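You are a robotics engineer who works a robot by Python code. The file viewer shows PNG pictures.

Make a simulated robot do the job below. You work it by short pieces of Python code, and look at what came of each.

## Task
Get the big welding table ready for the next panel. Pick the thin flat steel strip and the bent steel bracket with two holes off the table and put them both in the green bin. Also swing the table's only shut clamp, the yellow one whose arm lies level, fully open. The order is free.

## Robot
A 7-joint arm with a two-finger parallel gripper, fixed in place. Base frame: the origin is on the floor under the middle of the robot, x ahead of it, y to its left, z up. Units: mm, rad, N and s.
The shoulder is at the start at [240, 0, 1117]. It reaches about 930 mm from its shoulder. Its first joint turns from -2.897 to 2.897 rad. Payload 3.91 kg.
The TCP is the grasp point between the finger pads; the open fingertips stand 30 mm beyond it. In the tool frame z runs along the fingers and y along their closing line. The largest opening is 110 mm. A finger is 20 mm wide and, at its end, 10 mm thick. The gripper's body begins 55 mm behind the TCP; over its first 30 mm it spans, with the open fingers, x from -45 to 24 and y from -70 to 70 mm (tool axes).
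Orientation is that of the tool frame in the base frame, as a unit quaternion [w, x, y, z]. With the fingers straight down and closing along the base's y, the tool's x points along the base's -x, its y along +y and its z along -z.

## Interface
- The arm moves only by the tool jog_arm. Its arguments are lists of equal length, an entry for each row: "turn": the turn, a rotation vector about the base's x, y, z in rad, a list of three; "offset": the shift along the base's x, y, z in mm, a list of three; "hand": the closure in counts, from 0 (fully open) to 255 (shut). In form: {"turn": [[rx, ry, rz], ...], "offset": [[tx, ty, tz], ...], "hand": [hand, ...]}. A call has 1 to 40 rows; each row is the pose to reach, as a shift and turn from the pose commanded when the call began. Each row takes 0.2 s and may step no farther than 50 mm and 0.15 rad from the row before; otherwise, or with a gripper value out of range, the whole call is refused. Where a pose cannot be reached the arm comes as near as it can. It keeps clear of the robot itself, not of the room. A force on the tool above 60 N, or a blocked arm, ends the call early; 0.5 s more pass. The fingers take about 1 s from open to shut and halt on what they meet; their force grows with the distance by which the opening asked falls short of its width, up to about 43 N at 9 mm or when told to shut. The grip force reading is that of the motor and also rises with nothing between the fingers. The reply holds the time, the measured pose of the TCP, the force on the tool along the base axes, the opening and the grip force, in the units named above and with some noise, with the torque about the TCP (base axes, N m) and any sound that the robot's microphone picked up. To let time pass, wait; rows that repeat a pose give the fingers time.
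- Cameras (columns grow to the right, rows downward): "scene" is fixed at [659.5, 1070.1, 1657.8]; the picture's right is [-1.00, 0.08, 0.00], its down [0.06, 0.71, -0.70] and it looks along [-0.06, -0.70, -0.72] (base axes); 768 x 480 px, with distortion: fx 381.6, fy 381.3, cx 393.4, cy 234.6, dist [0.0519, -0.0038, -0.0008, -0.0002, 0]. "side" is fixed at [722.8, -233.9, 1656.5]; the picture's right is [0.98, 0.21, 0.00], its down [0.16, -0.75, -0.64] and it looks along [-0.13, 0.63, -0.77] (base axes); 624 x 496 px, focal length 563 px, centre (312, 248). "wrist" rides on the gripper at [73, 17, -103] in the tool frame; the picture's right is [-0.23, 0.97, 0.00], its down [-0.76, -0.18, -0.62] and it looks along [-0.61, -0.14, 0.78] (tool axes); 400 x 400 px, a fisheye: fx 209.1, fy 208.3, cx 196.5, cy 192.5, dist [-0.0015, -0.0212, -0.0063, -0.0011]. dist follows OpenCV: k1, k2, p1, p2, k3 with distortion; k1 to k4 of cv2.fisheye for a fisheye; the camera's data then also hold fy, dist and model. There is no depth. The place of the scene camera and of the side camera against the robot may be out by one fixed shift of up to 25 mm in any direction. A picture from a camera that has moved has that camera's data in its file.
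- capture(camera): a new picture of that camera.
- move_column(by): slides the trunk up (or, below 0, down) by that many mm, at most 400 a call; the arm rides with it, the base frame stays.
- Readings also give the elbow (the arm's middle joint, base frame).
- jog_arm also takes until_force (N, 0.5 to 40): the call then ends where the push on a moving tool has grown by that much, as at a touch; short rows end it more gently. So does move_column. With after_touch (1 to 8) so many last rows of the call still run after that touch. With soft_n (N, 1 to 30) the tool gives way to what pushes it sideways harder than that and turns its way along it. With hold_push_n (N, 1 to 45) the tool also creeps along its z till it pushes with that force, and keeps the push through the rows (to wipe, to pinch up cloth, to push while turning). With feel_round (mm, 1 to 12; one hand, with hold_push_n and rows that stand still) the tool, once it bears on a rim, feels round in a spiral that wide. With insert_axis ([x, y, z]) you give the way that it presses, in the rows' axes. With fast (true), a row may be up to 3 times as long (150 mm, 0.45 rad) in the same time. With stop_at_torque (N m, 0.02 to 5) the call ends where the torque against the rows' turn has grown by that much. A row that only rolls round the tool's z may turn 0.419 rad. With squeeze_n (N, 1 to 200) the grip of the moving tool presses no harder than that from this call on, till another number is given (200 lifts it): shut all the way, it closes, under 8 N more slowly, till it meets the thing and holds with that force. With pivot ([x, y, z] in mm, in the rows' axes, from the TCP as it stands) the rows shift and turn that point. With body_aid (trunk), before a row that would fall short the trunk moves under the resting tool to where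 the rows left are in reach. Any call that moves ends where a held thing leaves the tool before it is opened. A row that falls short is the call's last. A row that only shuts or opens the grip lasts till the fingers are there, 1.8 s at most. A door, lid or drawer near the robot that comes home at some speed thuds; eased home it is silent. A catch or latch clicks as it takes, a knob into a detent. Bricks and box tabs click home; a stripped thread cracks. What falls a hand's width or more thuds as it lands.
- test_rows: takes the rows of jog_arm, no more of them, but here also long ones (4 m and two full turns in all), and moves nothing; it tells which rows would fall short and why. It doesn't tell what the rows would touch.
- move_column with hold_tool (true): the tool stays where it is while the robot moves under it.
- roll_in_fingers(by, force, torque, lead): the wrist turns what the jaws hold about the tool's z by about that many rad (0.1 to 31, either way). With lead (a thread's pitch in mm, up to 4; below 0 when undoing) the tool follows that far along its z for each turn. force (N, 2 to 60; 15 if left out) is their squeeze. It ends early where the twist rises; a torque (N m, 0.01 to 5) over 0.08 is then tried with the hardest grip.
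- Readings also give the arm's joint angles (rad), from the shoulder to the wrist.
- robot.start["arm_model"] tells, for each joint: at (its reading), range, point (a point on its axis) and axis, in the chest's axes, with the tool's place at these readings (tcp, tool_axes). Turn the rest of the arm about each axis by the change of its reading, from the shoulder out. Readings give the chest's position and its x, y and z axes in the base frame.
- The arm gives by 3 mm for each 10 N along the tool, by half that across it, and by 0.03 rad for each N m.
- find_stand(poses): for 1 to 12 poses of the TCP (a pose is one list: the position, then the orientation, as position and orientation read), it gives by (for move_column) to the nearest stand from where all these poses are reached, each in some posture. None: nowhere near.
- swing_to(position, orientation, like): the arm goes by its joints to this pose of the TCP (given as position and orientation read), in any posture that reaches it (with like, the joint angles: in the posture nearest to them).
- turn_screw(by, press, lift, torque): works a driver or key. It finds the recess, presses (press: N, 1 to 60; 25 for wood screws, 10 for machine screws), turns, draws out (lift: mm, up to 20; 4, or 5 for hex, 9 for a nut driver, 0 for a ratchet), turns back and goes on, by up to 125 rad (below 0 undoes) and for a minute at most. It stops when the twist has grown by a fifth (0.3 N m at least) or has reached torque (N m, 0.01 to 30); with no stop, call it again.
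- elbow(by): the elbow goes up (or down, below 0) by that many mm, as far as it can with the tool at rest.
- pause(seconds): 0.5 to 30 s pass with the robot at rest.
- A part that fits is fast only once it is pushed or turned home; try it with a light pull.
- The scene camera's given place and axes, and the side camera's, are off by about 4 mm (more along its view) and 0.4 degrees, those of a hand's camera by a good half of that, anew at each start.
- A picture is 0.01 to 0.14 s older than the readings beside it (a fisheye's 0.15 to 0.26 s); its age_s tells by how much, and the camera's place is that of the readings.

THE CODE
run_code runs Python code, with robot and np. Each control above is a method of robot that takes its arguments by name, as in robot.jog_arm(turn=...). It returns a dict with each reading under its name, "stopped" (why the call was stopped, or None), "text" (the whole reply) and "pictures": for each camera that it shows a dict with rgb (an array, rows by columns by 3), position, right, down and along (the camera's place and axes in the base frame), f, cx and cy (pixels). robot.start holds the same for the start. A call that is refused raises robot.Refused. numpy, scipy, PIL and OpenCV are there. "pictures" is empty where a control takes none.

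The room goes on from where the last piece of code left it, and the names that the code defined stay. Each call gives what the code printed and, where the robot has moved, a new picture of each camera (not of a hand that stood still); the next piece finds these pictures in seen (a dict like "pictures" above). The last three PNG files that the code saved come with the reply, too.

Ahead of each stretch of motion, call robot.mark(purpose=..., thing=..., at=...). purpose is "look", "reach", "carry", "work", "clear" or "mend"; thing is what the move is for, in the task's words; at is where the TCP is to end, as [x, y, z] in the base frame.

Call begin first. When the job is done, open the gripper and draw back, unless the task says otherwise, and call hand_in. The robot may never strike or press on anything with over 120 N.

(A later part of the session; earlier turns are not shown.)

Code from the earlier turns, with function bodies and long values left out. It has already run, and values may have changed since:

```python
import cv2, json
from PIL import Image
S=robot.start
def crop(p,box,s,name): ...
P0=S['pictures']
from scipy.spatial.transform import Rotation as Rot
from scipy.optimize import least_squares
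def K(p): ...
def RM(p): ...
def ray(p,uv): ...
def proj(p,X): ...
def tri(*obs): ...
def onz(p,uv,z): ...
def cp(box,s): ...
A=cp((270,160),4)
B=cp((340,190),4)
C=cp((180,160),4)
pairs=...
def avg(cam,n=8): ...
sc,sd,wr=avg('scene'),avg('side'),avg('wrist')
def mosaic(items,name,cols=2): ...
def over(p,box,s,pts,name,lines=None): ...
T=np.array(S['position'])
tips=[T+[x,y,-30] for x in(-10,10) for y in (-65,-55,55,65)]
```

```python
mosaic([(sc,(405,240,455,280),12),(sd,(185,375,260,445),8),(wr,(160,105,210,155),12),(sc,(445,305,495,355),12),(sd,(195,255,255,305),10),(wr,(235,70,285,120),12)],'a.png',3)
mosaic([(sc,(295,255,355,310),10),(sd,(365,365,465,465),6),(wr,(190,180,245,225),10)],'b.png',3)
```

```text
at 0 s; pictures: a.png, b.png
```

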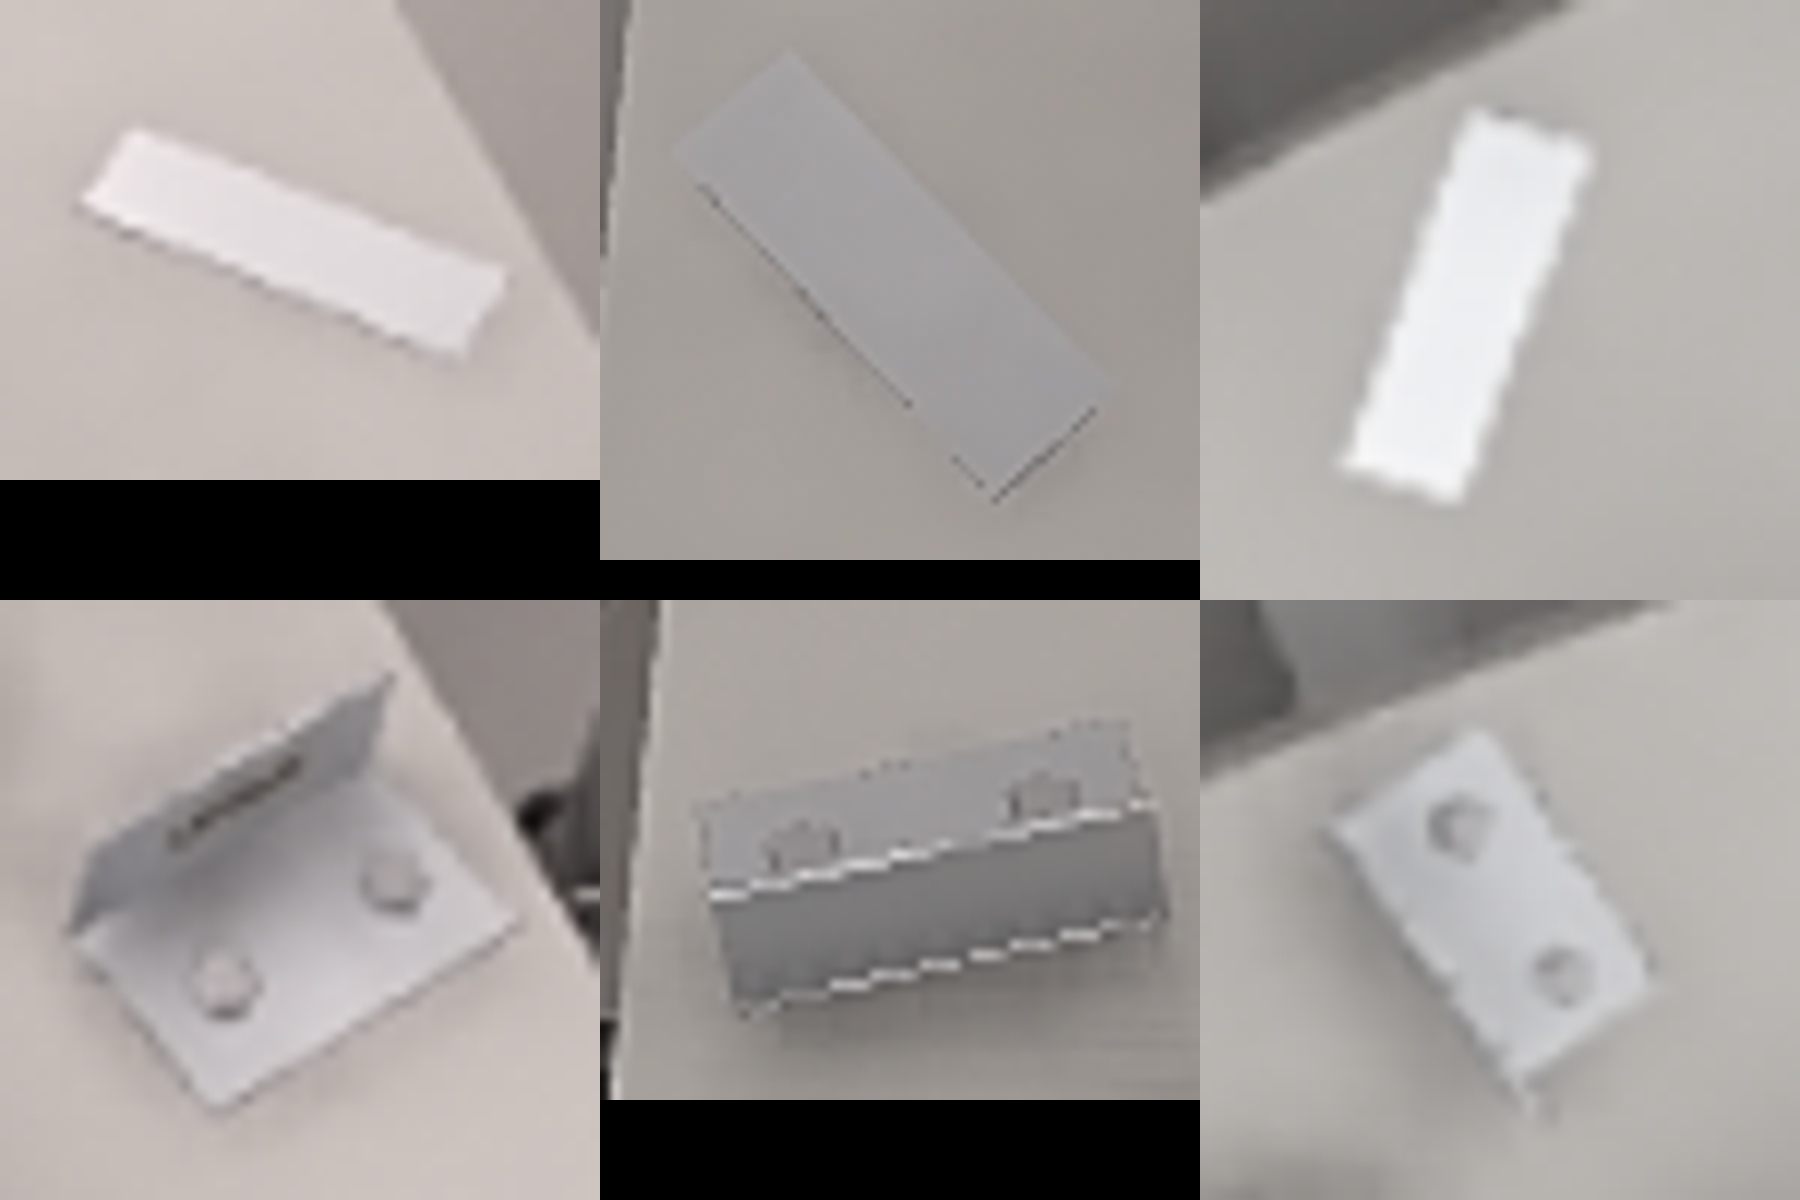

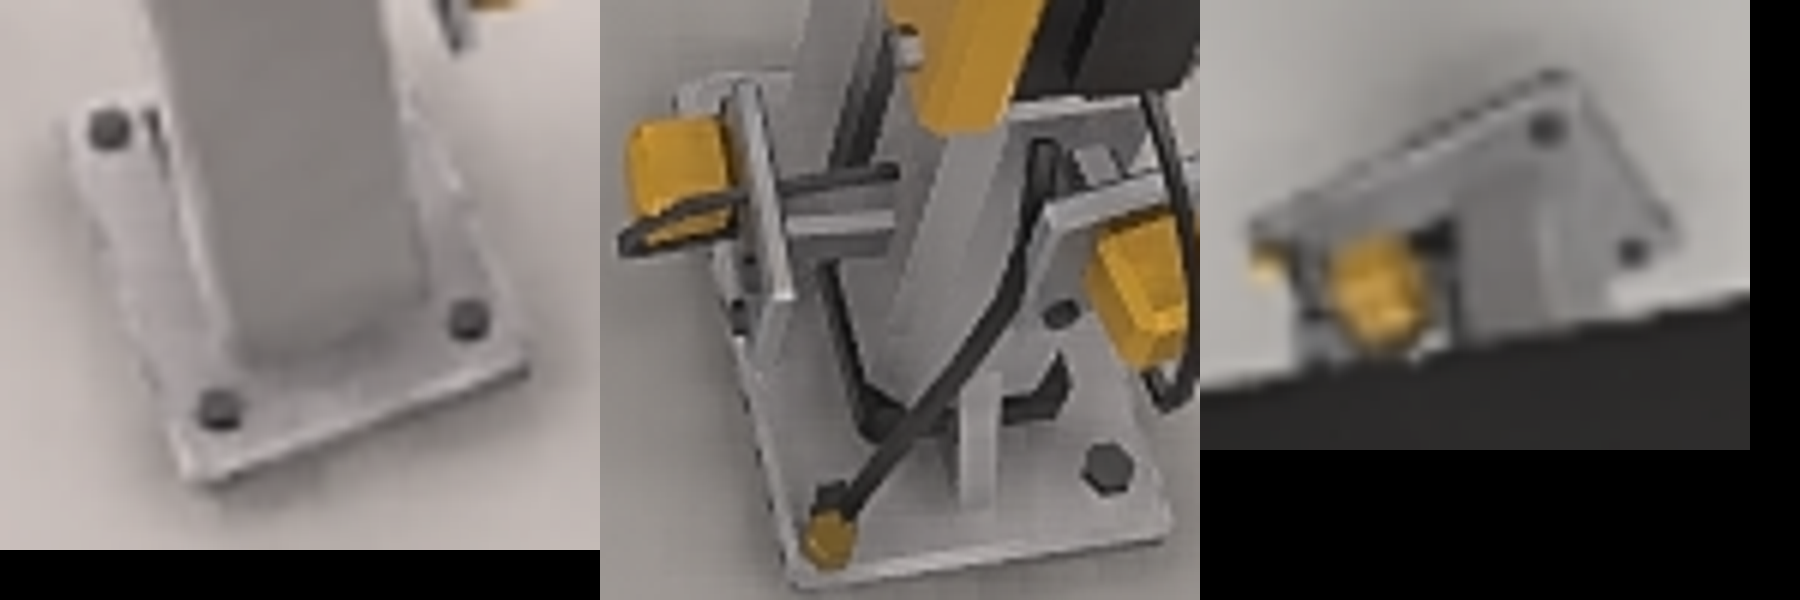

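```python
def mp(box,s,k=0,cols=3,w=600,h=600):
    f=cp(box,s); return lambda x,y:f(x-(k%cols)*w,y-(k//cols)*h)
a0,a1,a2=mp((405,240),12,0),mp((185,375),8,1),mp((160,105),12,2)
a3,a4,a5=mp((445,305),12,3),mp((195,255),10,4),mp((235,70),12,5)
b0,b1,b2=mp((295,255),10,0),mp((365,365),6,1),mp((190,180),10,2)
W=cp((130,60),5); Sc=cp((280,165),12); Sd=cp((400,205),8); FA=cp((505,50),10); FB=cp((0,40),9); FW=cp((0,0),3); H2=cp((0,0),2)
def blob(p,uv,r=8):
    g=p['rgb'].astype(float).mean(2); u,v=int(round(uv[0])),int(round(uv[1]))
    sub=g[v-r:v+r+1,u-r:u+r+1]; bg=np.median(np.r_[sub[0],sub[-1],sub[:,0],sub[:,-1]]); lo=sub.min()
    w=np.clip((bg-sub)/(bg-lo)*1.6-0.2,0,1); yy,xx=np.mgrid[v-r:v+r+1,u-r:u+r+1]
    return (w*xx).sum()/w.sum(),(w*yy).sum()/w.sum()
views={'sc':sc,'sd':sd,'w0':wr}
OBS={
's1':dict(sc=a0(132,124),sd=a1(993,500),w0=a2(1338,468)),
's2':dict(sc=a0(77,205),sd=a1(1114,394),w0=a2(1460,506)),
's3':dict(sc=a0(462,357),sd=a1(793,50),w0=a2(1596,148)),
's4':dict(sc=a0(510,272),sd=a1(673,152),w0=a2(1470,106)),
'h1':dict(sc=blob(sc,A(710,965),9),sd=blob(sd,C(447,267),8),w0=blob(wr,W(895,283),6)),
'h2':dict(sc=blob(sc,A(391,315),7),w0=blob(wr,W(185,616),6)),
'bf1':dict(sc=a3(217,1112),sd=a4(1126,717),w0=a5(1656,988)),
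'bf2':dict(sc=a3(520,920),sd=a4(693,803),w0=a5(1484,726)),
'bh1':dict(sc=a3(226,982),sd=a4(1043,797),w0=a5(1563,976)),
'bh2':dict(sc=a3(394,880),sd=a4(803,845),w0=a5(1460,826)),
'bt1':dict(sc=a3(90,848),sd=a4(1154,803)),
'bt2':dict(sc=a3(394,671),sd=a4(709,897)),
'cb1':dict(sc=b0(467,318),w0=b2(1546,128)),
'cb2':dict(sc=b0(220,408),w0=b2(1633,252)),
'cb3':dict(sc=b0(109,128),sd=b1(1108,467)),
'bolt1':dict(sc=Sc(466,600),sd=Sd(267,116)),
'bolt2':dict(sc=Sc(405,472),sd=Sd(332,286)),
'bin1':dict(sc=A(442,614),sd=C(664,446)),'bin2':dict(sc=A(620,714),sd=C(484,288)),'bin3':dict(sc=A(420,1016),sd=C(785,98)),'bin4':dict(sc=A(232,885),sd=C(957,226)),
'ck1':dict(sc=A(525,562),sd=C(495,690),w0=W(535,462)),'ck4':dict(sc=A(530,627),sd=C(515,594),w0=W(615,447)),
'chA1':dict(sc=Sc(128,165),sd=Sd(707,885)),'chA2':dict(sc=Sc(178,280),sd=Sd(620,668)),
'chB1':dict(sc=Sc(355,108),sd=Sd(403,922)),'chB2':dict(sc=Sc(405,218),sd=Sd(328,700)),
}
ONT={'s1':1,'s2':1,'s3':1,'s4':1,'h1':0,'h2':0,'bf1':2,'bf2':2,'bh1':2,'bh2':2}
SIG={k:1.2 for k in ['bin1','bin2','bin3','bin4','ck1','ck4','chA1','chA2','chB1','chB2']}
KN=[('sc',T+[0,-55,-30],FA(213,630),0.7),('sc',T+[0,65,-30],FA(390,893),0.7),('sd',T+[0,-65,-30],FB(200,1010),1.0),('sd',T+[10,-55,-30],FB(302,975),1.2),
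    ('w0',T+[-10,-55,-30],FW(366,488),1.5),('w0',T+[-10,55,-30],FW(803,398),1.5),('w0',T+[10,-55,-30],FW(395,550),1.5)]
def corr(name,x,p=None):
    p=dict(p or views[name]); R=RM(p)
    if name=='sc': dp,dr=x[0:3]+R.T@x[3:6],x[6:9]
    elif name=='sd': dp,dr=x[0:3]+R.T@x[9:12],x[12:15]
    else: dp,dr=R.T@x[15:18],x[18:21]
    R2=Rot.from_rotvec(np.radians(dr)).as_matrix()@R
    p['position']=p['position']+dp; p['right'],p['down'],p['along']=R2; return p
ZT=[]
def bundle():
    ks=list(OBS); X0=np.array([tri(*[(views[v],uv) for v,uv in OBS[k].items()])[0] for k in ks])
    pr=np.r_[[13]*3,3,3,5,[.3]*3,3,3,5,[.3]*3,[1.7]*3,[.2]*3]
    def res(x):
        V={v:corr(v,x) for v in views}; X=x[22:].reshape(-1,3); r=[x[:21]/pr]
        for k,P in zip(ks,X):
            for v,uv in OBS[k].items(): r.append((proj(V[v],P)[0]-uv)/(SIG.get(k,.45)*(1 if v in('sc','sd','w0') else 1.5)))
            if k in ONT: r.append([(P[2]-x[21]-ONT[k])/.5])
        for v,P,uv,s in KN: r.append((proj(V[v],P)[0]-uv)/s)
        for z in ZT: r.append([(x[21]-z)/.5])
        return np.concatenate(r)
    s=least_squares(res,np.r_[np.zeros(21),610,X0.ravel()],loss='soft_l1',f_scale=2)
    cov=np.sqrt(np.diag(np.linalg.inv(s.jac.T@s.jac)))
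    print('x',np.round(s.x[:22],2).tolist(),'sd z',cov[21],'rms',np.sqrt(np.mean(s.fun**2)))
    return s.x,dict(zip(ks,s.x[22:].reshape(-1,3))),dict(zip(ks,cov[22:].reshape(-1,3)))
xc,PT,SDV=bundle()
for k in PT: print(k,PT[k],SDV[k])
```

```text
x [16.57, 9.57, 7.92, -0.78, -1.52, -0.08, -0.17, -0.05, -0.02, 0.38, -0.76, 4.51, 0.19, -0.23, 0.0, 0.15, 0.92, -1.62, 0.14, -0.12, 0.05, 624.75] sd z 4.43545959627458 rms 0.5673826765240179
s1 [516.2 144.8 625.8] [2.2 1.9 4.5]
s2 [537.  175.9 625.7] [2.3 1.8 4.4]
s3 [433.  245.3 625.7] [2.  1.7 4.4]
s4 [412.7 213.2 625.6] [1.9 1.7 4.5]
h1 [500.3 687.9 624.4] [2.3 2.8 4.5]
h2 [691.   71.2 624.7] [3.3 2.9 4.5]
bf1 [427.6 540.7 626.6] [2.1 2.2 4.5]
bf2 [338.8 495.7 626.8] [1.9 1.9 4.5]
bh1 [417.6 510.4 627.2] [2.  2.2 4.5]
bh2 [368.3 485.2 627.2] [1.9 2.1 4.5]
bt1 [452.7 489.9 665.3] [2.1 2.  4.3]
bt2 [364.8 445.1 665. ] [1.9 1.9 4.4]
cb1 [784.6 301.4 640.9] [3.7 2.6 5.3]
cb2 [864.1 330.7 641.6] [4.2 2.7 5.3]
cb3 [908.7 210.4 643.5] [4.2 2.3 4.5]
bolt1 [ 800.9  381.6 1039.3] [3.  2.1 2. ]
bolt2 [ 815.5  341.3 1039.6] [3.1 2.1 2. ]
bin1 [664.8 482.5 745.5] [3.3 3.1 4.8]
bin2 [550.9 569.4 745. ] [3.  3.2 4.8]
bin3 [691.9 749.5 746.6] [3.6 3.6 5. ]
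bin4 [800.4 665.2 749.2] [4.  3.5 4.8]
ck1 [596.5 379.  650.1] [3.2 2.8 5.6]
ck4 [595.5 439.6 650.7] [3.1 2.9 5.5]
chA1 [ 884.4  226.2 1035.8] [3.8 3.  3.4]
chA2 [ 869.5  268.2 1035.6] [3.7 3.  3.3]
chB1 [ 835.6  208.6 1035.8] [3.5 2.9 3.4]
chB2 [ 821.   250.7 1036.1] [3.4 2.9 3.2]
at 0 s; pictures: none, as the robot has not moved
```

```python
AM=S['arm_model']
def FK(q,chest):
    pts=[np.array(p,float) for p in AM['point']]+[np.array(AM['tcp'],float)]; ax=[np.array(a,float) for a in AM['axis']]; R=np.array(AM['tool_axes']).T
    for i in range(7):
        r=Rot.from_rotvec(ax[i]/np.linalg.norm(ax[i])*(q[i]-AM['at'][i])).as_matrix()
        for j in range(i+1,8): pts[j]=pts[i]+r@(pts[j]-pts[i])
        for j in range(i+1,7): ax[j]=r@ax[j]
        R=r@R
    return np.array(pts)+chest,R
def q2R(q): return Rot.from_quat([q[1],q[2],q[3],q[0]])
def R2q(R): x=R.as_quat(); return [x[3],x[0],x[1],x[2]]
RD=q2R([0,0,1,0])
def dirv(a): return np.array([np.cos(np.radians(a)),np.sin(np.radians(a)),0])
def ori(yaw,tilt=0,az=0):
    # fingers lean by tilt toward azimuth az
    return Rot.from_rotvec(dirv(az-90)*np.radians(tilt))*Rot.from_euler('z',yaw,degrees=True)*RD
print(ori(0,20,0).apply([0,0,1]))
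# gripper body from wrist picture
for uv in [FW(195,698),FW(1015,570),FW(975,577)]:
    o,d=ray(wr,uv); print('rail',onz(wr,uv,T[2]+55)-T)
for uv in [FW(110,950),FW(1120,900),FW(160,820),FW(1040,718)]:
    o,d=ray(wr,uv); print('body',o+d*(T[0]-24-o[0])/d[0]-T)
def test(wps,p0,R0,dz=0):
    r=robot.test_rows(turn=[(R*R0.inv()).as_rotvec().tolist() for p,R in wps],offset=[(np.array(p)+[0,0,dz]-p0).tolist() for p,R in wps],hand=[0]*len(wps)); return r
bn=(PT['bin1']+PT['bin2'])/2; bf=(PT['bin3']+PT['bin4'])/2; bu=(bf-bn);bu[2]=0;print(bn,bf,np.linalg.norm(bu));bu/=np.linalg.norm(bu); ba=np.degrees(np.arctan2(bu[1],bu[0]));print(ba)
def binp(s,z,t=0): return np.r_[(bn+bu*s+dirv(ba+90)*t)[:2],z]
for dz in (0,150,230):
  for tilt in (8,15):
    wps=[([475,195,760],ori(-33.6)),([475,195,655],ori(-33.6)),([475,195,800],ori(-33.6)),(binp(85,830),ori(ba-180,tilt,ba)),(binp(85,670),ori(ba-180,tilt,ba)),(binp(85,830),ori(ba-180,tilt,ba)),([409,467,760],ori(-153)),([409,467,665],ori(-153))]
    r=test(wps,T,RD,dz); print(dz,tilt,r['text'])
print(r.keys())
```

```text
[ 0.3  0.  -0.9]
rail [-27.7 -48.5  55. ]
rail [-26.2  56.6  55. ]
rail [-26.5  50.9  55. ]
body [-24.  -51.2  93.3]
body [-24.   50.9  94.2]
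body [-24.  -49.5  73.1]
body [-24.   50.5  73.4]
[607.8 525.9 745.3] [746.1 707.4 747.9] 228.1198200318691
52.68190952461441
0 8 would fall short: row 5, 6 (row 5: the arm is stretched; short by 50.0 mm and 0.0 rad; another posture of the arm reaches the last pose; with body_aid the robot looks for a place from which the rows are in reach)
0 15 every row is in reach
150 8 every row is in reach
150 15 every row is in reach
230 8 every row is in reach
230 15 every row is in reach
dict_keys(['stopped', 'text', 'every row is in reach', 'pictures'])
at 0 s; pictures: scene, wrist, side
```

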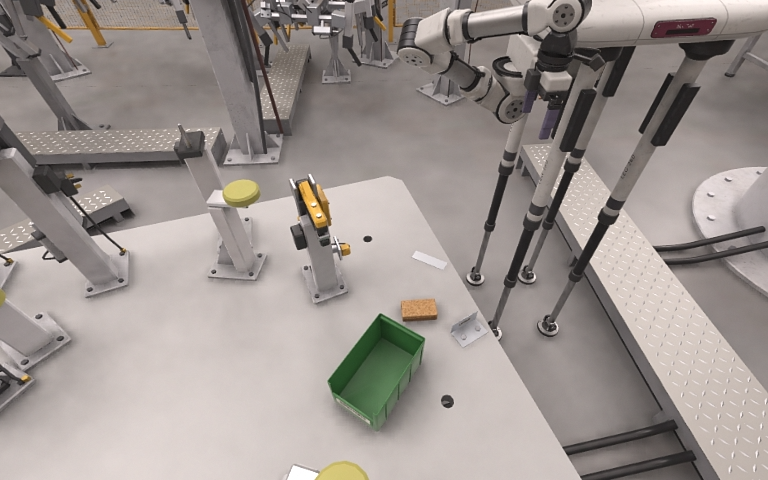

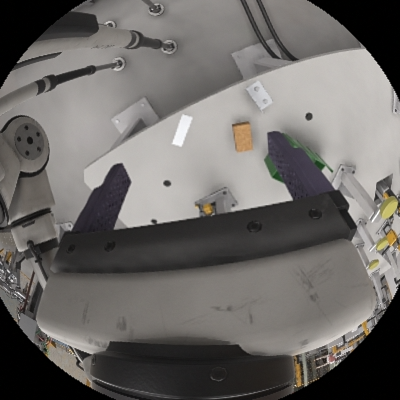

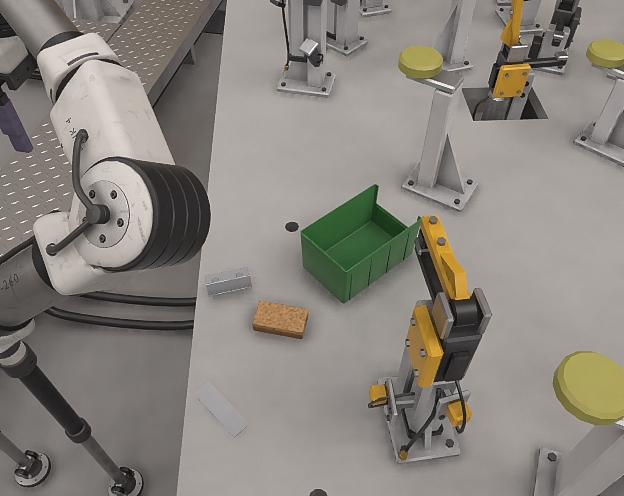

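```python
from scipy.spatial.transform import Slerp
CMD=[T.copy(),RD,0]; LOG=[]
def cnt(w): return int(round(255*(1-w/110)))
def show(r):
    global last
    last=r; LOG.append({k:v for k,v in r.items() if k!='pictures'}); print(r['text'])
def bez(P,n=400):
    P=np.array(P,float); t=np.linspace(0,1,n)[:,None,None]; Q=np.repeat(P[None],n,0)
    while Q.shape[1]>1: Q=Q[:,:-1]*(1-t)+Q[:,1:]*t
    return Q[:,0]
def rounded(P,rad):
    P=np.array(P,float); out=[P[:1]]
    for i in range(1,len(P)-1):
        a,b=P[i-1]-P[i],P[i+1]-P[i]; la,lb=np.linalg.norm(a),np.linalg.norm(b); r=rad[i-1] if np.ndim(rad) else rad
        out.append(bez([P[i]+a/la*min(r,la*(.95 if i==1 else .5)),P[i],P[i]+b/lb*min(r,lb*(.95 if i==len(P)-2 else .5))],30))
    out.append(P[-1:]); return np.vstack(out)
def plan(pts,R1=None,h1=None,rad=60,rwin=(0,1),hwin=(0,1),v=42,w=.135,ramp=3):
    p0,R0,h0=CMD; R1=R0 if R1 is None else R1; h1=h0 if h1 is None else h1
    Q=rounded([p0]+list(pts),rad); s=np.r_[0,np.cumsum(np.linalg.norm(np.diff(Q,axis=0),axis=1)+1e-9)]
    u=np.linspace(0,1,1001); Pp=np.c_[[np.interp(u*s[-1],s,Q[:,k]) for k in range(3)]].T
    rv=(R1*R0.inv()).as_rotvec(); fr=np.clip((u-rwin[0])/(rwin[1]-rwin[0]),0,1); fr=.5*fr+.5*fr*fr*(3-2*fr)
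    fh=np.clip((u-hwin[0])/(hwin[1]-hwin[0]),0,1)
    c=np.r_[0,np.cumsum(np.maximum(s[-1]/1000/v,np.diff(fr)*np.linalg.norm(rv)/w))]
    n=1
    while True:
        k=np.arange(n); vel=np.minimum(1,np.minimum(k+.7,n-k-.3)/ramp)
        if vel.sum()>=c[-1]: break
        n+=1
    uu=np.interp(np.cumsum(vel)/vel.sum()*c[-1],c,u)
    return [(np.array([np.interp(x,u,Pp[:,k]) for k in range(3)]),Rot.from_rotvec(rv*np.interp(x,u,fr))*R0,int(round(h0+(h1-h0)*np.interp(x,u,fh)))) for x in uu]
def args(rows): return dict(turn=[(R*CMD[1].inv()).as_rotvec().tolist() for p,R,h in rows],offset=[(np.array(p)-CMD[0]).tolist() for p,R,h in rows],hand=[h for p,R,h in rows])
def chk(rows):
    r=robot.test_rows(**args(rows)); print(len(rows),'rows:',r['text']); return 'every row is in reach' in r['text']
def run(rows,**kw):
    r=robot.jog_arm(**args(rows),**kw); show(r)
    if r['stopped'] or 'soft_n' in kw or 'hold_push_n' in kw: CMD[:]=[np.array(r['position']),q2R(r['orientation']),rows[-1][2]]
    else: CMD[:]=[np.array(rows[-1][0],float),rows[-1][1],rows[-1][2]]
    return r
sC=np.mean([PT[k] for k in('s1','s2','s3','s4')],0); d=PT['s1']+PT['s2']-PT['s3']-PT['s4']; sY=np.degrees(np.arctan2(d[1],d[0])); print(sC,sY)
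rows=plan([[sC[0],sC[1],850]],ori(sY),cnt(56))
if chk(rows):
    robot.mark(purpose='reach',thing='thin flat steel strip',at=[float(sC[0]),float(sC[1]),655.])
    r=run(rows)
```

```text
[474.7 194.8 625.7] -33.56868305599041
14 rows: every row is in reach
t: 3.3
position: [472.0, 195.0, 849.9]
orientation: [-0.002, 0.289, 0.957, -0.001]
wrist_force: [0.7, 0.5, 0.1]
torque: [-0.03, 0.01, -0.02]
gripper_width: 55.8
grip_force: 0.0
joint angles: [0.527, 1.555, -1.775, 2.452, -1.737, 1.456, -0.621]
elbow: [570.0, -149.2, 1099.6]
joints allow a turn about the tool's z of: [3.665, -2.443]
trunk travel left (down, up): [-632.0, 51.0]
chest position: [140.3, 0.3, 1116.5]
chest axes: [[1.0, 0.0, 0.0], [0.0, 1.0, -0.0001], [0.0, 0.0001, 1.0]]
at 3 s; pictures: scene, wrist, side
```

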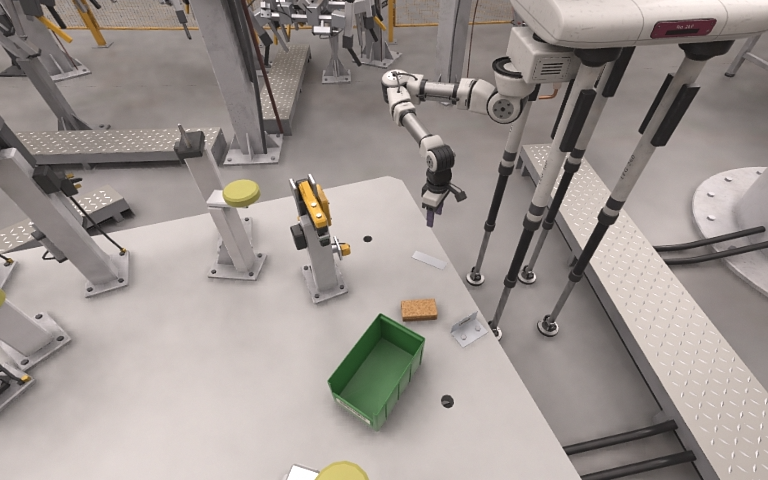

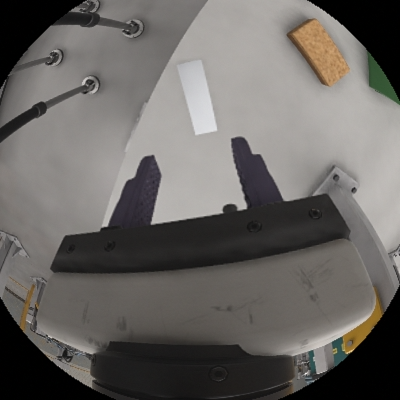

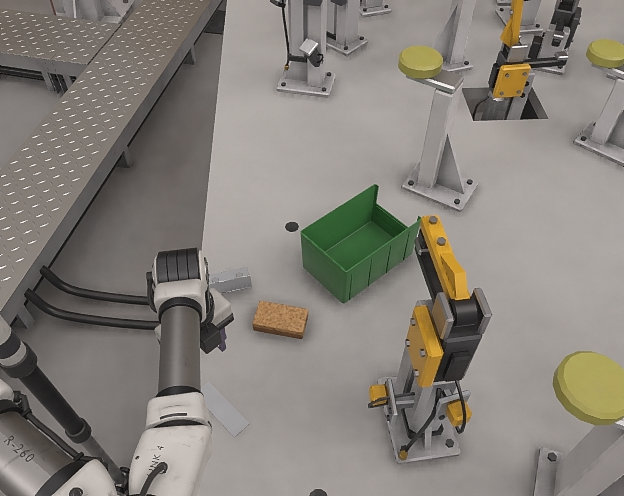

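```python
w1=avg('wrist',6); sc1=avg('scene',4); sd1=avg('side',4)
r=robot.capture(camera='wrist'); print(r['text'])
over(corr('w1',xc,w1),(150,45,250,150),10,[PT[k] for k in('s1','s2','s3','s4')],'a.png')
over(corr('w1',xc,w1),(200,0,400,230),5,[PT[k] for k in('ck1','ck4','cb1','cb2','h2')],'b.png')
T1=np.array(last['position']);R1=q2R(last['orientation'])
over(corr('sc',xc,sc1),(410,170,470,240),14,[T1+R1.apply([x,y,30]) for x in(-10,10) for y in(-38,-28,28,38)],'c.png')
```

```text
taken
at 3 s; pictures: a.png, b.png, c.png
```

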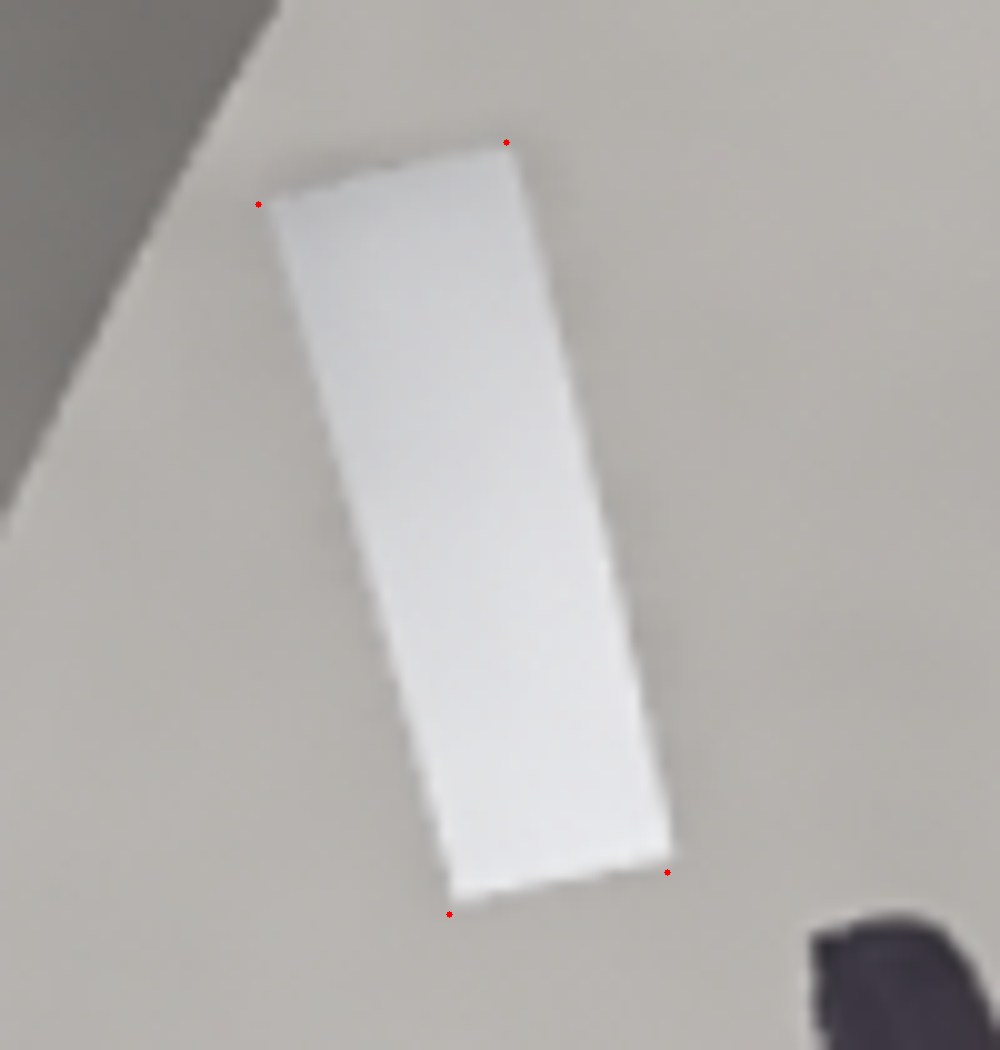

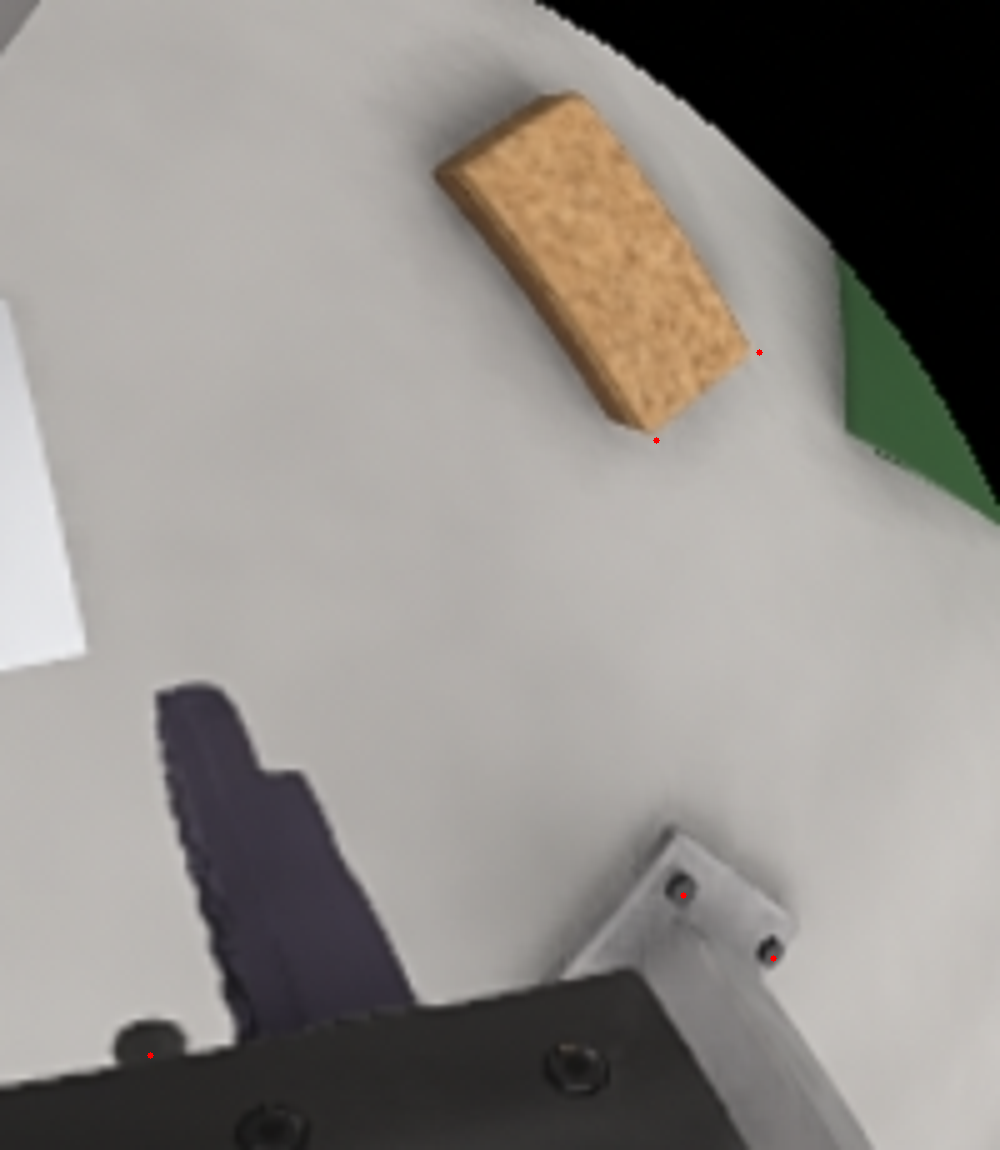

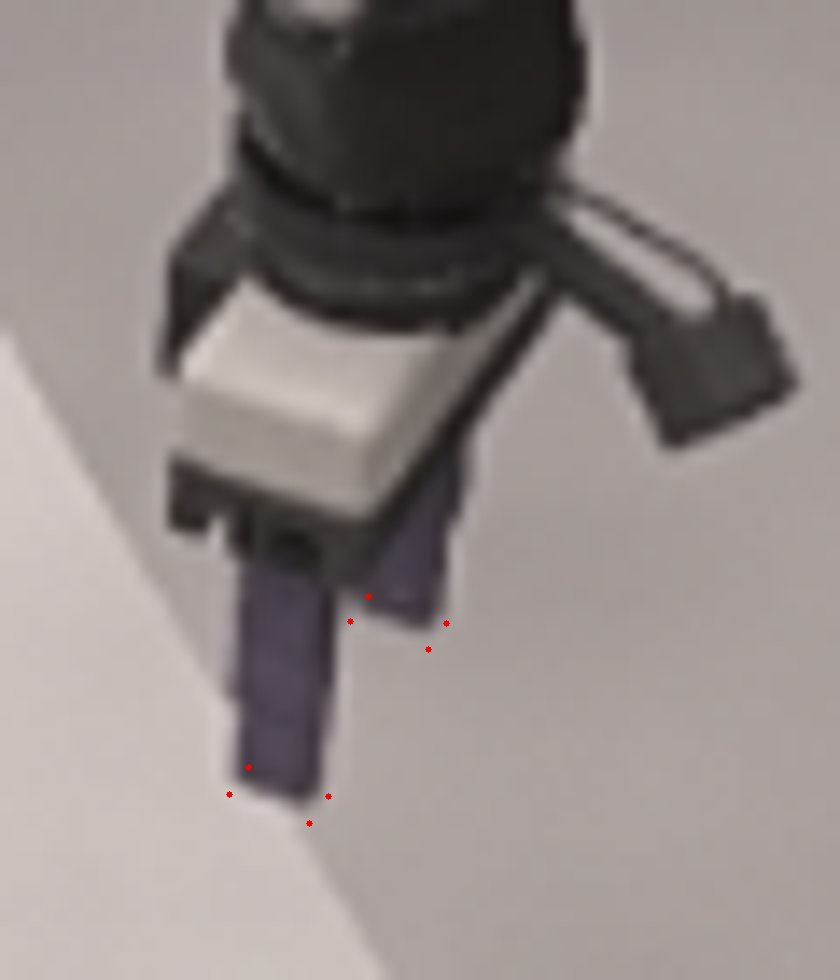

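```python
f=cp((150,45),10);g=cp((200,0),5);hh=cp((410,170),14)
views['w1']=w1
OBS['s1']['w1']=f(455,905);OBS['s2']['w1']=f(675,857);OBS['s3']['w1']=f(512,142);OBS['s4']['w1']=f(267,202)
OBS['cb1']['w1']=g(681,888);OBS['cb2']['w1']=g(771,951);OBS['h2']['w1']=g(150,1046)
KN+= [('sc',T1+R1.apply([0,37,29.5]),hh(272,797),.8),('sc',T1+R1.apply([9,-28,30]),hh(430,633),1.)]
xc,PT,SDV=bundle()
for k in PT: print(k,PT[k],SDV[k])
camT=RD.inv().apply(wr['position']-T); camR=RM(wr)@RD.as_matrix()
print('tcp from cam',w1['position']-R1.apply(camT))
robot.mark(purpose='reach',thing='thin flat steel strip',at=[float(sC[0]),float(sC[1]),float(xc[21]+30)])
r=robot.move_column(by=-160); show(r)
```

```text
x [18.03, 10.04, 9.88, -0.71, -1.32, -2.71, 0.01, -0.06, 0.03, 0.27, 0.1, 3.98, 0.2, -0.22, 0.08, -0.23, 1.47, -1.89, 0.02, -0.24, 0.02, 620.86] sd z 2.598888378007144 rms 0.572212404765988
s1 [517.  145.9 621.9] [1.1 1.2 2.6]
s2 [537.8 177.5 621.8] [1.2 1.2 2.6]
s3 [433.4 246.6 621.8] [1.  1.  2.6]
s4 [413.  214.4 621.7] [1.  1.  2.6]
h1 [500.5 691.5 620.6] [1.7 1.8 2.7]
h2 [691.6  72.6 620.7] [2.  1.9 2.6]
bf1 [427.6 543.6 622.7] [1.5 1.5 2.6]
bf2 [338.3 498.2 622.9] [1.4 1.4 2.6]
bh1 [417.6 513.1 623.3] [1.4 1.6 2.7]
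bh2 [368.  487.8 623.3] [1.3 1.6 2.6]
bt1 [452.9 492.4 662. ] [1.4 1.4 2.8]
bt2 [364.6 447.3 661.6] [1.3 1.4 2.8]
cb1 [786.3 303.5 636.8] [2.3 1.6 2.8]
cb2 [866.2 333.  637.5] [2.5 1.8 2.9]
cb3 [911.4 212.3 639.9] [2.3 1.8 3.1]
bolt1 [ 802.7  383.6 1038.6] [1.9 1.8 1.6]
bolt2 [ 817.3  343.2 1038.8] [2.  1.8 1.6]
bin1 [666. 485. 743.] [2.5 2.8 4.1]
bin2 [551.5 572.1 742.5] [2.5 2.8 4. ]
bin3 [693.1 753.1 744.3] [2.8 2.8 4.2]
bin4 [802.1 668.6 747. ] [3.  2.9 4. ]
ck1 [597.5 381.2 646.7] [2.5 2.5 4.5]
ck4 [596.5 442.  647.4] [2.4 2.6 4.5]
chA1 [ 886.7  227.9 1034.7] [2.5 2.8 3.1]
chA2 [ 871.6  270.1 1034.5] [2.5 2.8 3. ]
chB1 [ 837.7  210.2 1034.6] [2.4 2.7 3.1]
chB2 [ 823.   252.5 1035. ] [2.4 2.7 3. ]
tcp from cam [473.1 193.2 849.7]
t: 5.9
position: [473.2, 194.8, 689.8]
orientation: [-0.001, 0.289, 0.957, -0.001]
wrist_force: [-0.4, -0.4, 0.0]
torque: [0.0, -0.01, 0.0]
gripper_width: 55.8
grip_force: 0.0
joint angles: [0.525, 1.553, -1.775, 2.45, -1.737, 1.456, -0.621]
elbow: [567.6, -151.4, 937.8]
trunk travel left (down, up): [-472.0, 211.0]
chest position: [139.4, -0.7, 955.4]
chest axes: [[1.0, 0.0, 0.0], [0.0, 1.0, 0.0], [0.0, 0.0, 1.0]]
at 6 s; pictures: scene, wrist, side
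```

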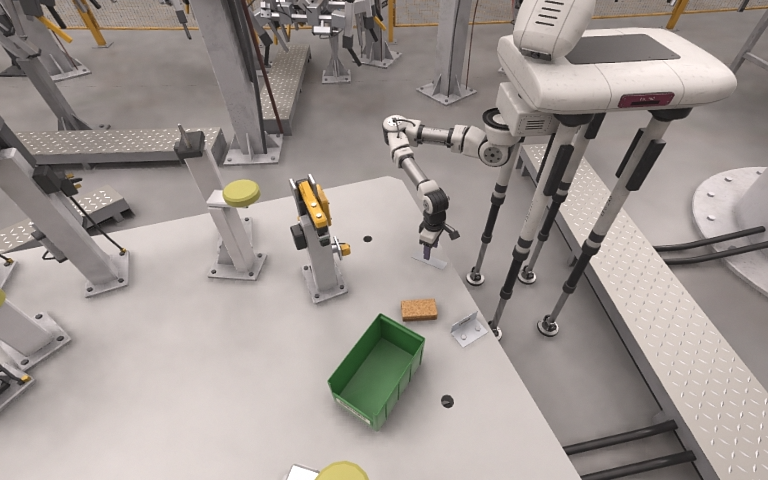

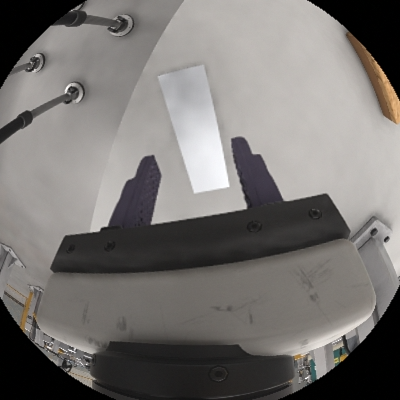

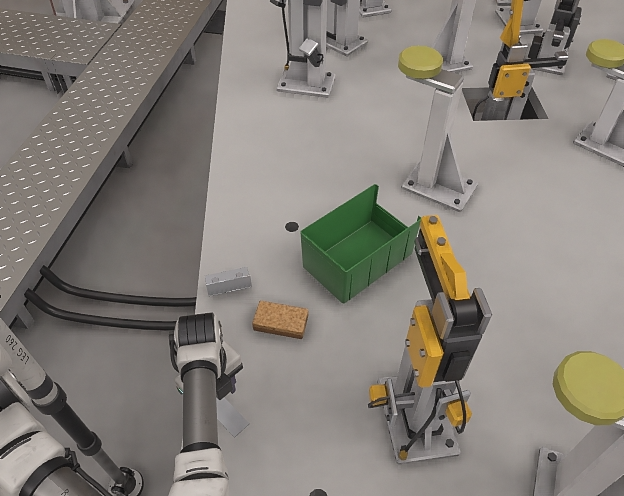

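```python
CMD[0]=CMD[0]+[0,0,-160]
w2=avg('wrist',3)
T2=np.array(last['position']);R2=q2R(last['orientation'])
print('tcp from cam',w2['position']-R2.apply(camT), seen['wrist']['position']-R2.apply(camT))
over(corr('w2',xc,w2),(120,50,280,210),7,[PT[k] for k in('s1','s2','s3','s4')],'a.png')
```

```text
tcp from cam [473.4 193.  690.8] [473.4 193.  690.8]
at 6 s; pictures: a.png
```

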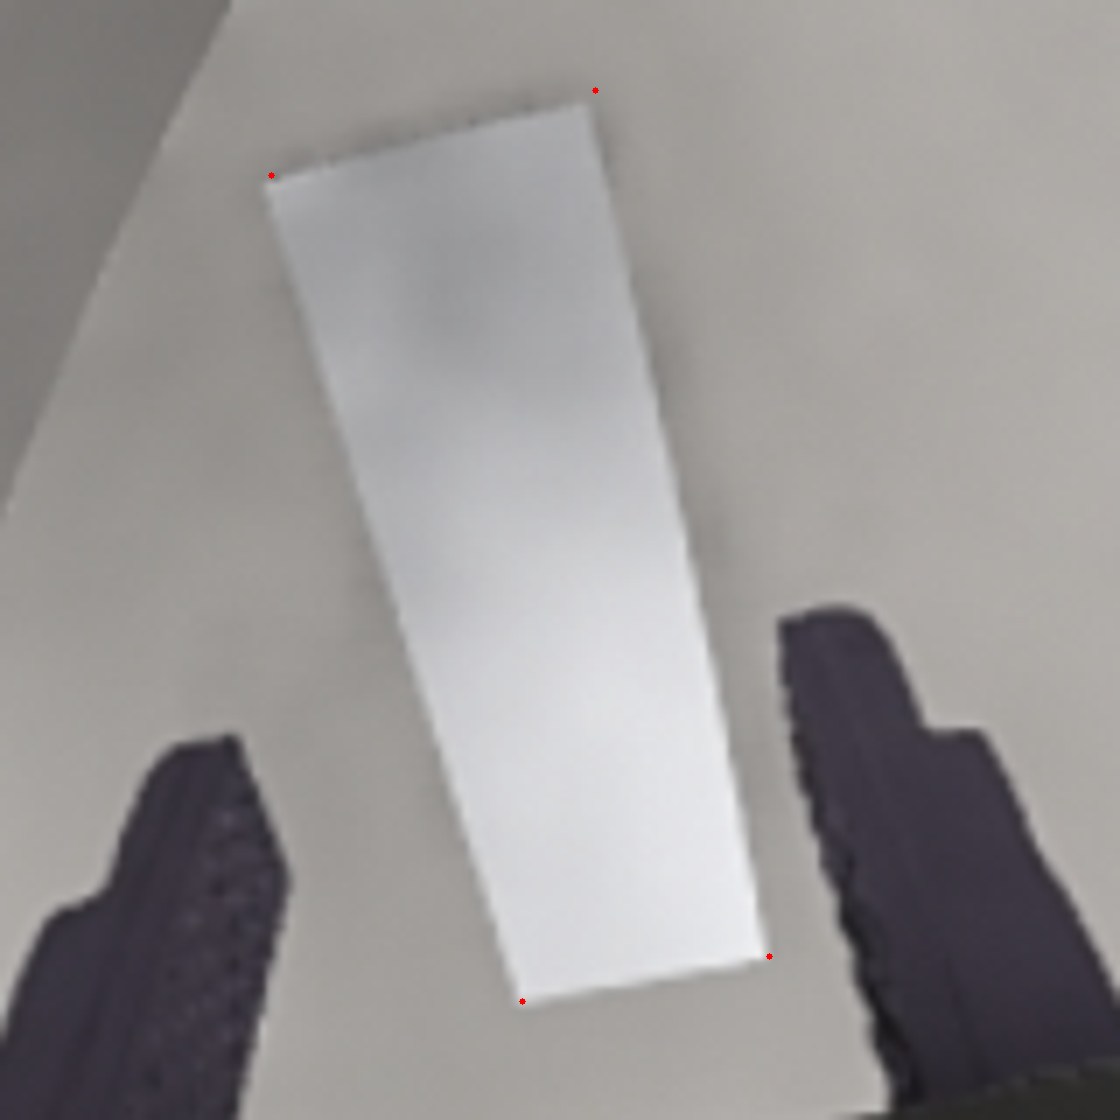

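```python
f=cp((120,50),7); views['w2']=w2
OBS['s1']['w2']=f(522,1006);OBS['s2']['w2']=f(766,959);OBS['s3']['w2']=f(587,101);OBS['s4']['w2']=f(263,183)
xc,PT,SDV=bundle()
sC=np.mean([PT[k] for k in('s1','s2','s3','s4')],0); d=PT['s1']+PT['s2']-PT['s3']-PT['s4']; sY2=np.degrees(np.arctan2(d[1],d[0])); print(sC,sY2,np.linalg.norm(PT['s1']-PT['s2']),np.linalg.norm(d)/2)
zt=xc[21]
xy=CMD[0][:2]+(sC[:2]-np.array([473.3,193.5]))
p0=CMD[0].copy(); zs=list(np.arange(p0[2]-5,zt+30+4,-5)); zs+=list(np.arange(zs[-1]-2,zt+30-7,-1.2))
rows=[(np.r_[p0[:2]+(xy-p0[:2])*min(1,(i+1)/4),z],ori(sY+(sY2-sY)*min(1,(i+1)/4)),cnt(50)) for i,z in enumerate(zs)]
robot.mark(purpose='reach',thing='thin flat steel strip',at=[float(sC[0]),float(sC[1]),float(zt+30)])
r=run(rows,until_force=3); print(r['stopped'])
```

```text
x [17.79, 10.19, 9.64, -0.64, -1.29, -1.95, -0.03, -0.05, 0.02, 0.38, -0.13, 3.79, 0.23, -0.22, 0.08, 0.1, 1.28, -2.11, 0.07, -0.18, 0.03, 621.38] sd z 1.8335857369782838 rms 0.575865294374416
[475.4 195.5 622.3] -33.26334901341773 37.713799795430624 124.49313466479364
t: 9.5
position: [475.3, 196.5, 650.0]
orientation: [-0.001, 0.289, 0.957, -0.001]
wrist_force: [-0.8, -0.7, -0.5]
torque: [0.02, 0.01, 0.02]
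gripper_width: 50.2
grip_force: 0.2
joint angles: [0.506, 1.51, -1.887, 2.41, -1.847, 1.41, -0.623]
elbow: [569.4, -142.5, 924.6]
joints allow a turn about the tool's z of: [3.84, -2.443]
trunk travel left (down, up): [-471.0, 212.0]
chest position: [139.4, -0.7, 955.3]
chest axes: [[1.0, 0.0, 0.0], [0.0, 1.0, 0.0], [0.0, 0.0, 1.0]]
stopped in row 16: the force on the tool changed by as much as was asked; the commanded pose now lies on the row's line, as far along as the tool got
stopped in row 16: the force on the tool changed by as much as was asked; the commanded pose now lies on the row's line, as far along as the tool got
at 10 s; pictures: scene, wrist, side
```

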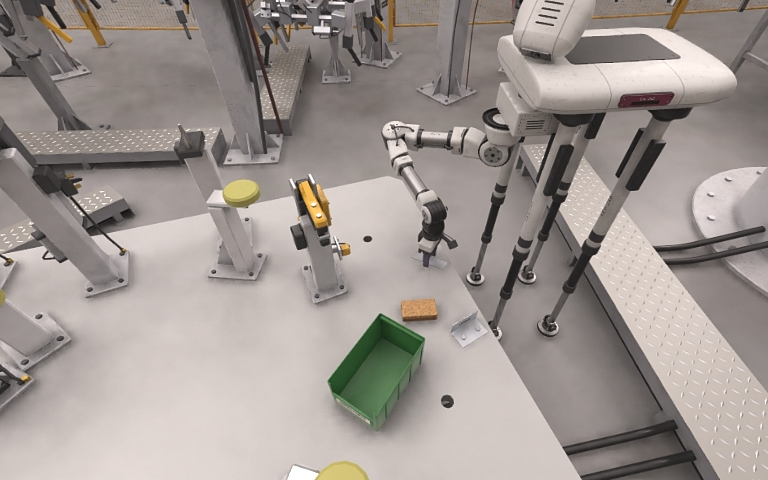

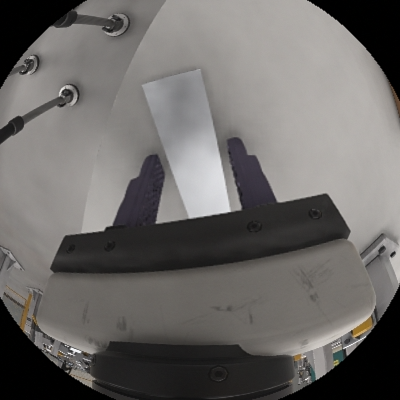

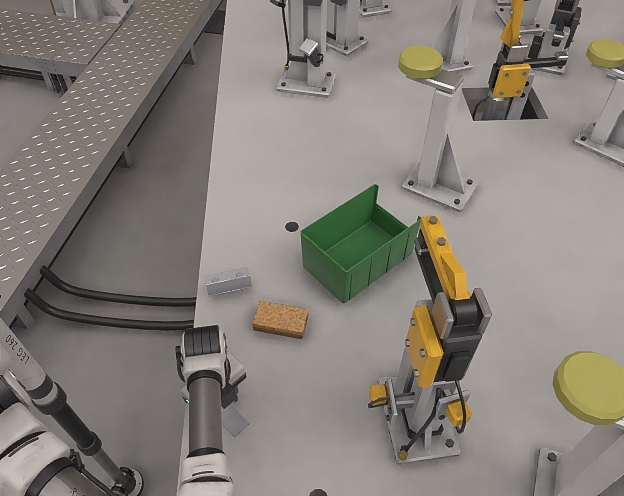

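```python
print(rows[14][0],rows[15][0])
CMD[:]=[np.r_[xy,650.],ori(sY2),cnt(50)]
ZT.append(620.)
p=CMD[0]+[0,0,-1.4]
r=run([(p,CMD[1],cnt(50)),(p,CMD[1],255)],squeeze_n=25)
crop(robot.capture(camera='wrist')['pictures']['wrist'],(100,50,300,240),5,'a.png')
```

```text
[476.8 196.8 648.4] [476.8 196.8 647.2]
t: 10.6
position: [475.4, 196.5, 649.9]
orientation: [0.0, 0.288, 0.958, 0.0]
wrist_force: [-0.4, 1.8, 5.5]
torque: [-0.05, 0.07, -0.02]
gripper_width: 37.1
grip_force: 22.8
joint angles: [0.508, 1.51, -1.888, 2.41, -1.85, 1.407, -0.623]
elbow: [569.4, -142.5, 924.6]
joints allow a turn about the tool's z of: [3.84, -2.443]
trunk travel left (down, up): [-471.0, 212.0]
chest position: [139.2, -0.7, 955.5]
chest axes: [[1.0, 0.0, 0.0003], [0.0, 1.0, 0.0], [-0.0003, 0.0, 1.0]]
at 11 s; pictures: scene, wrist, side, a.png
```

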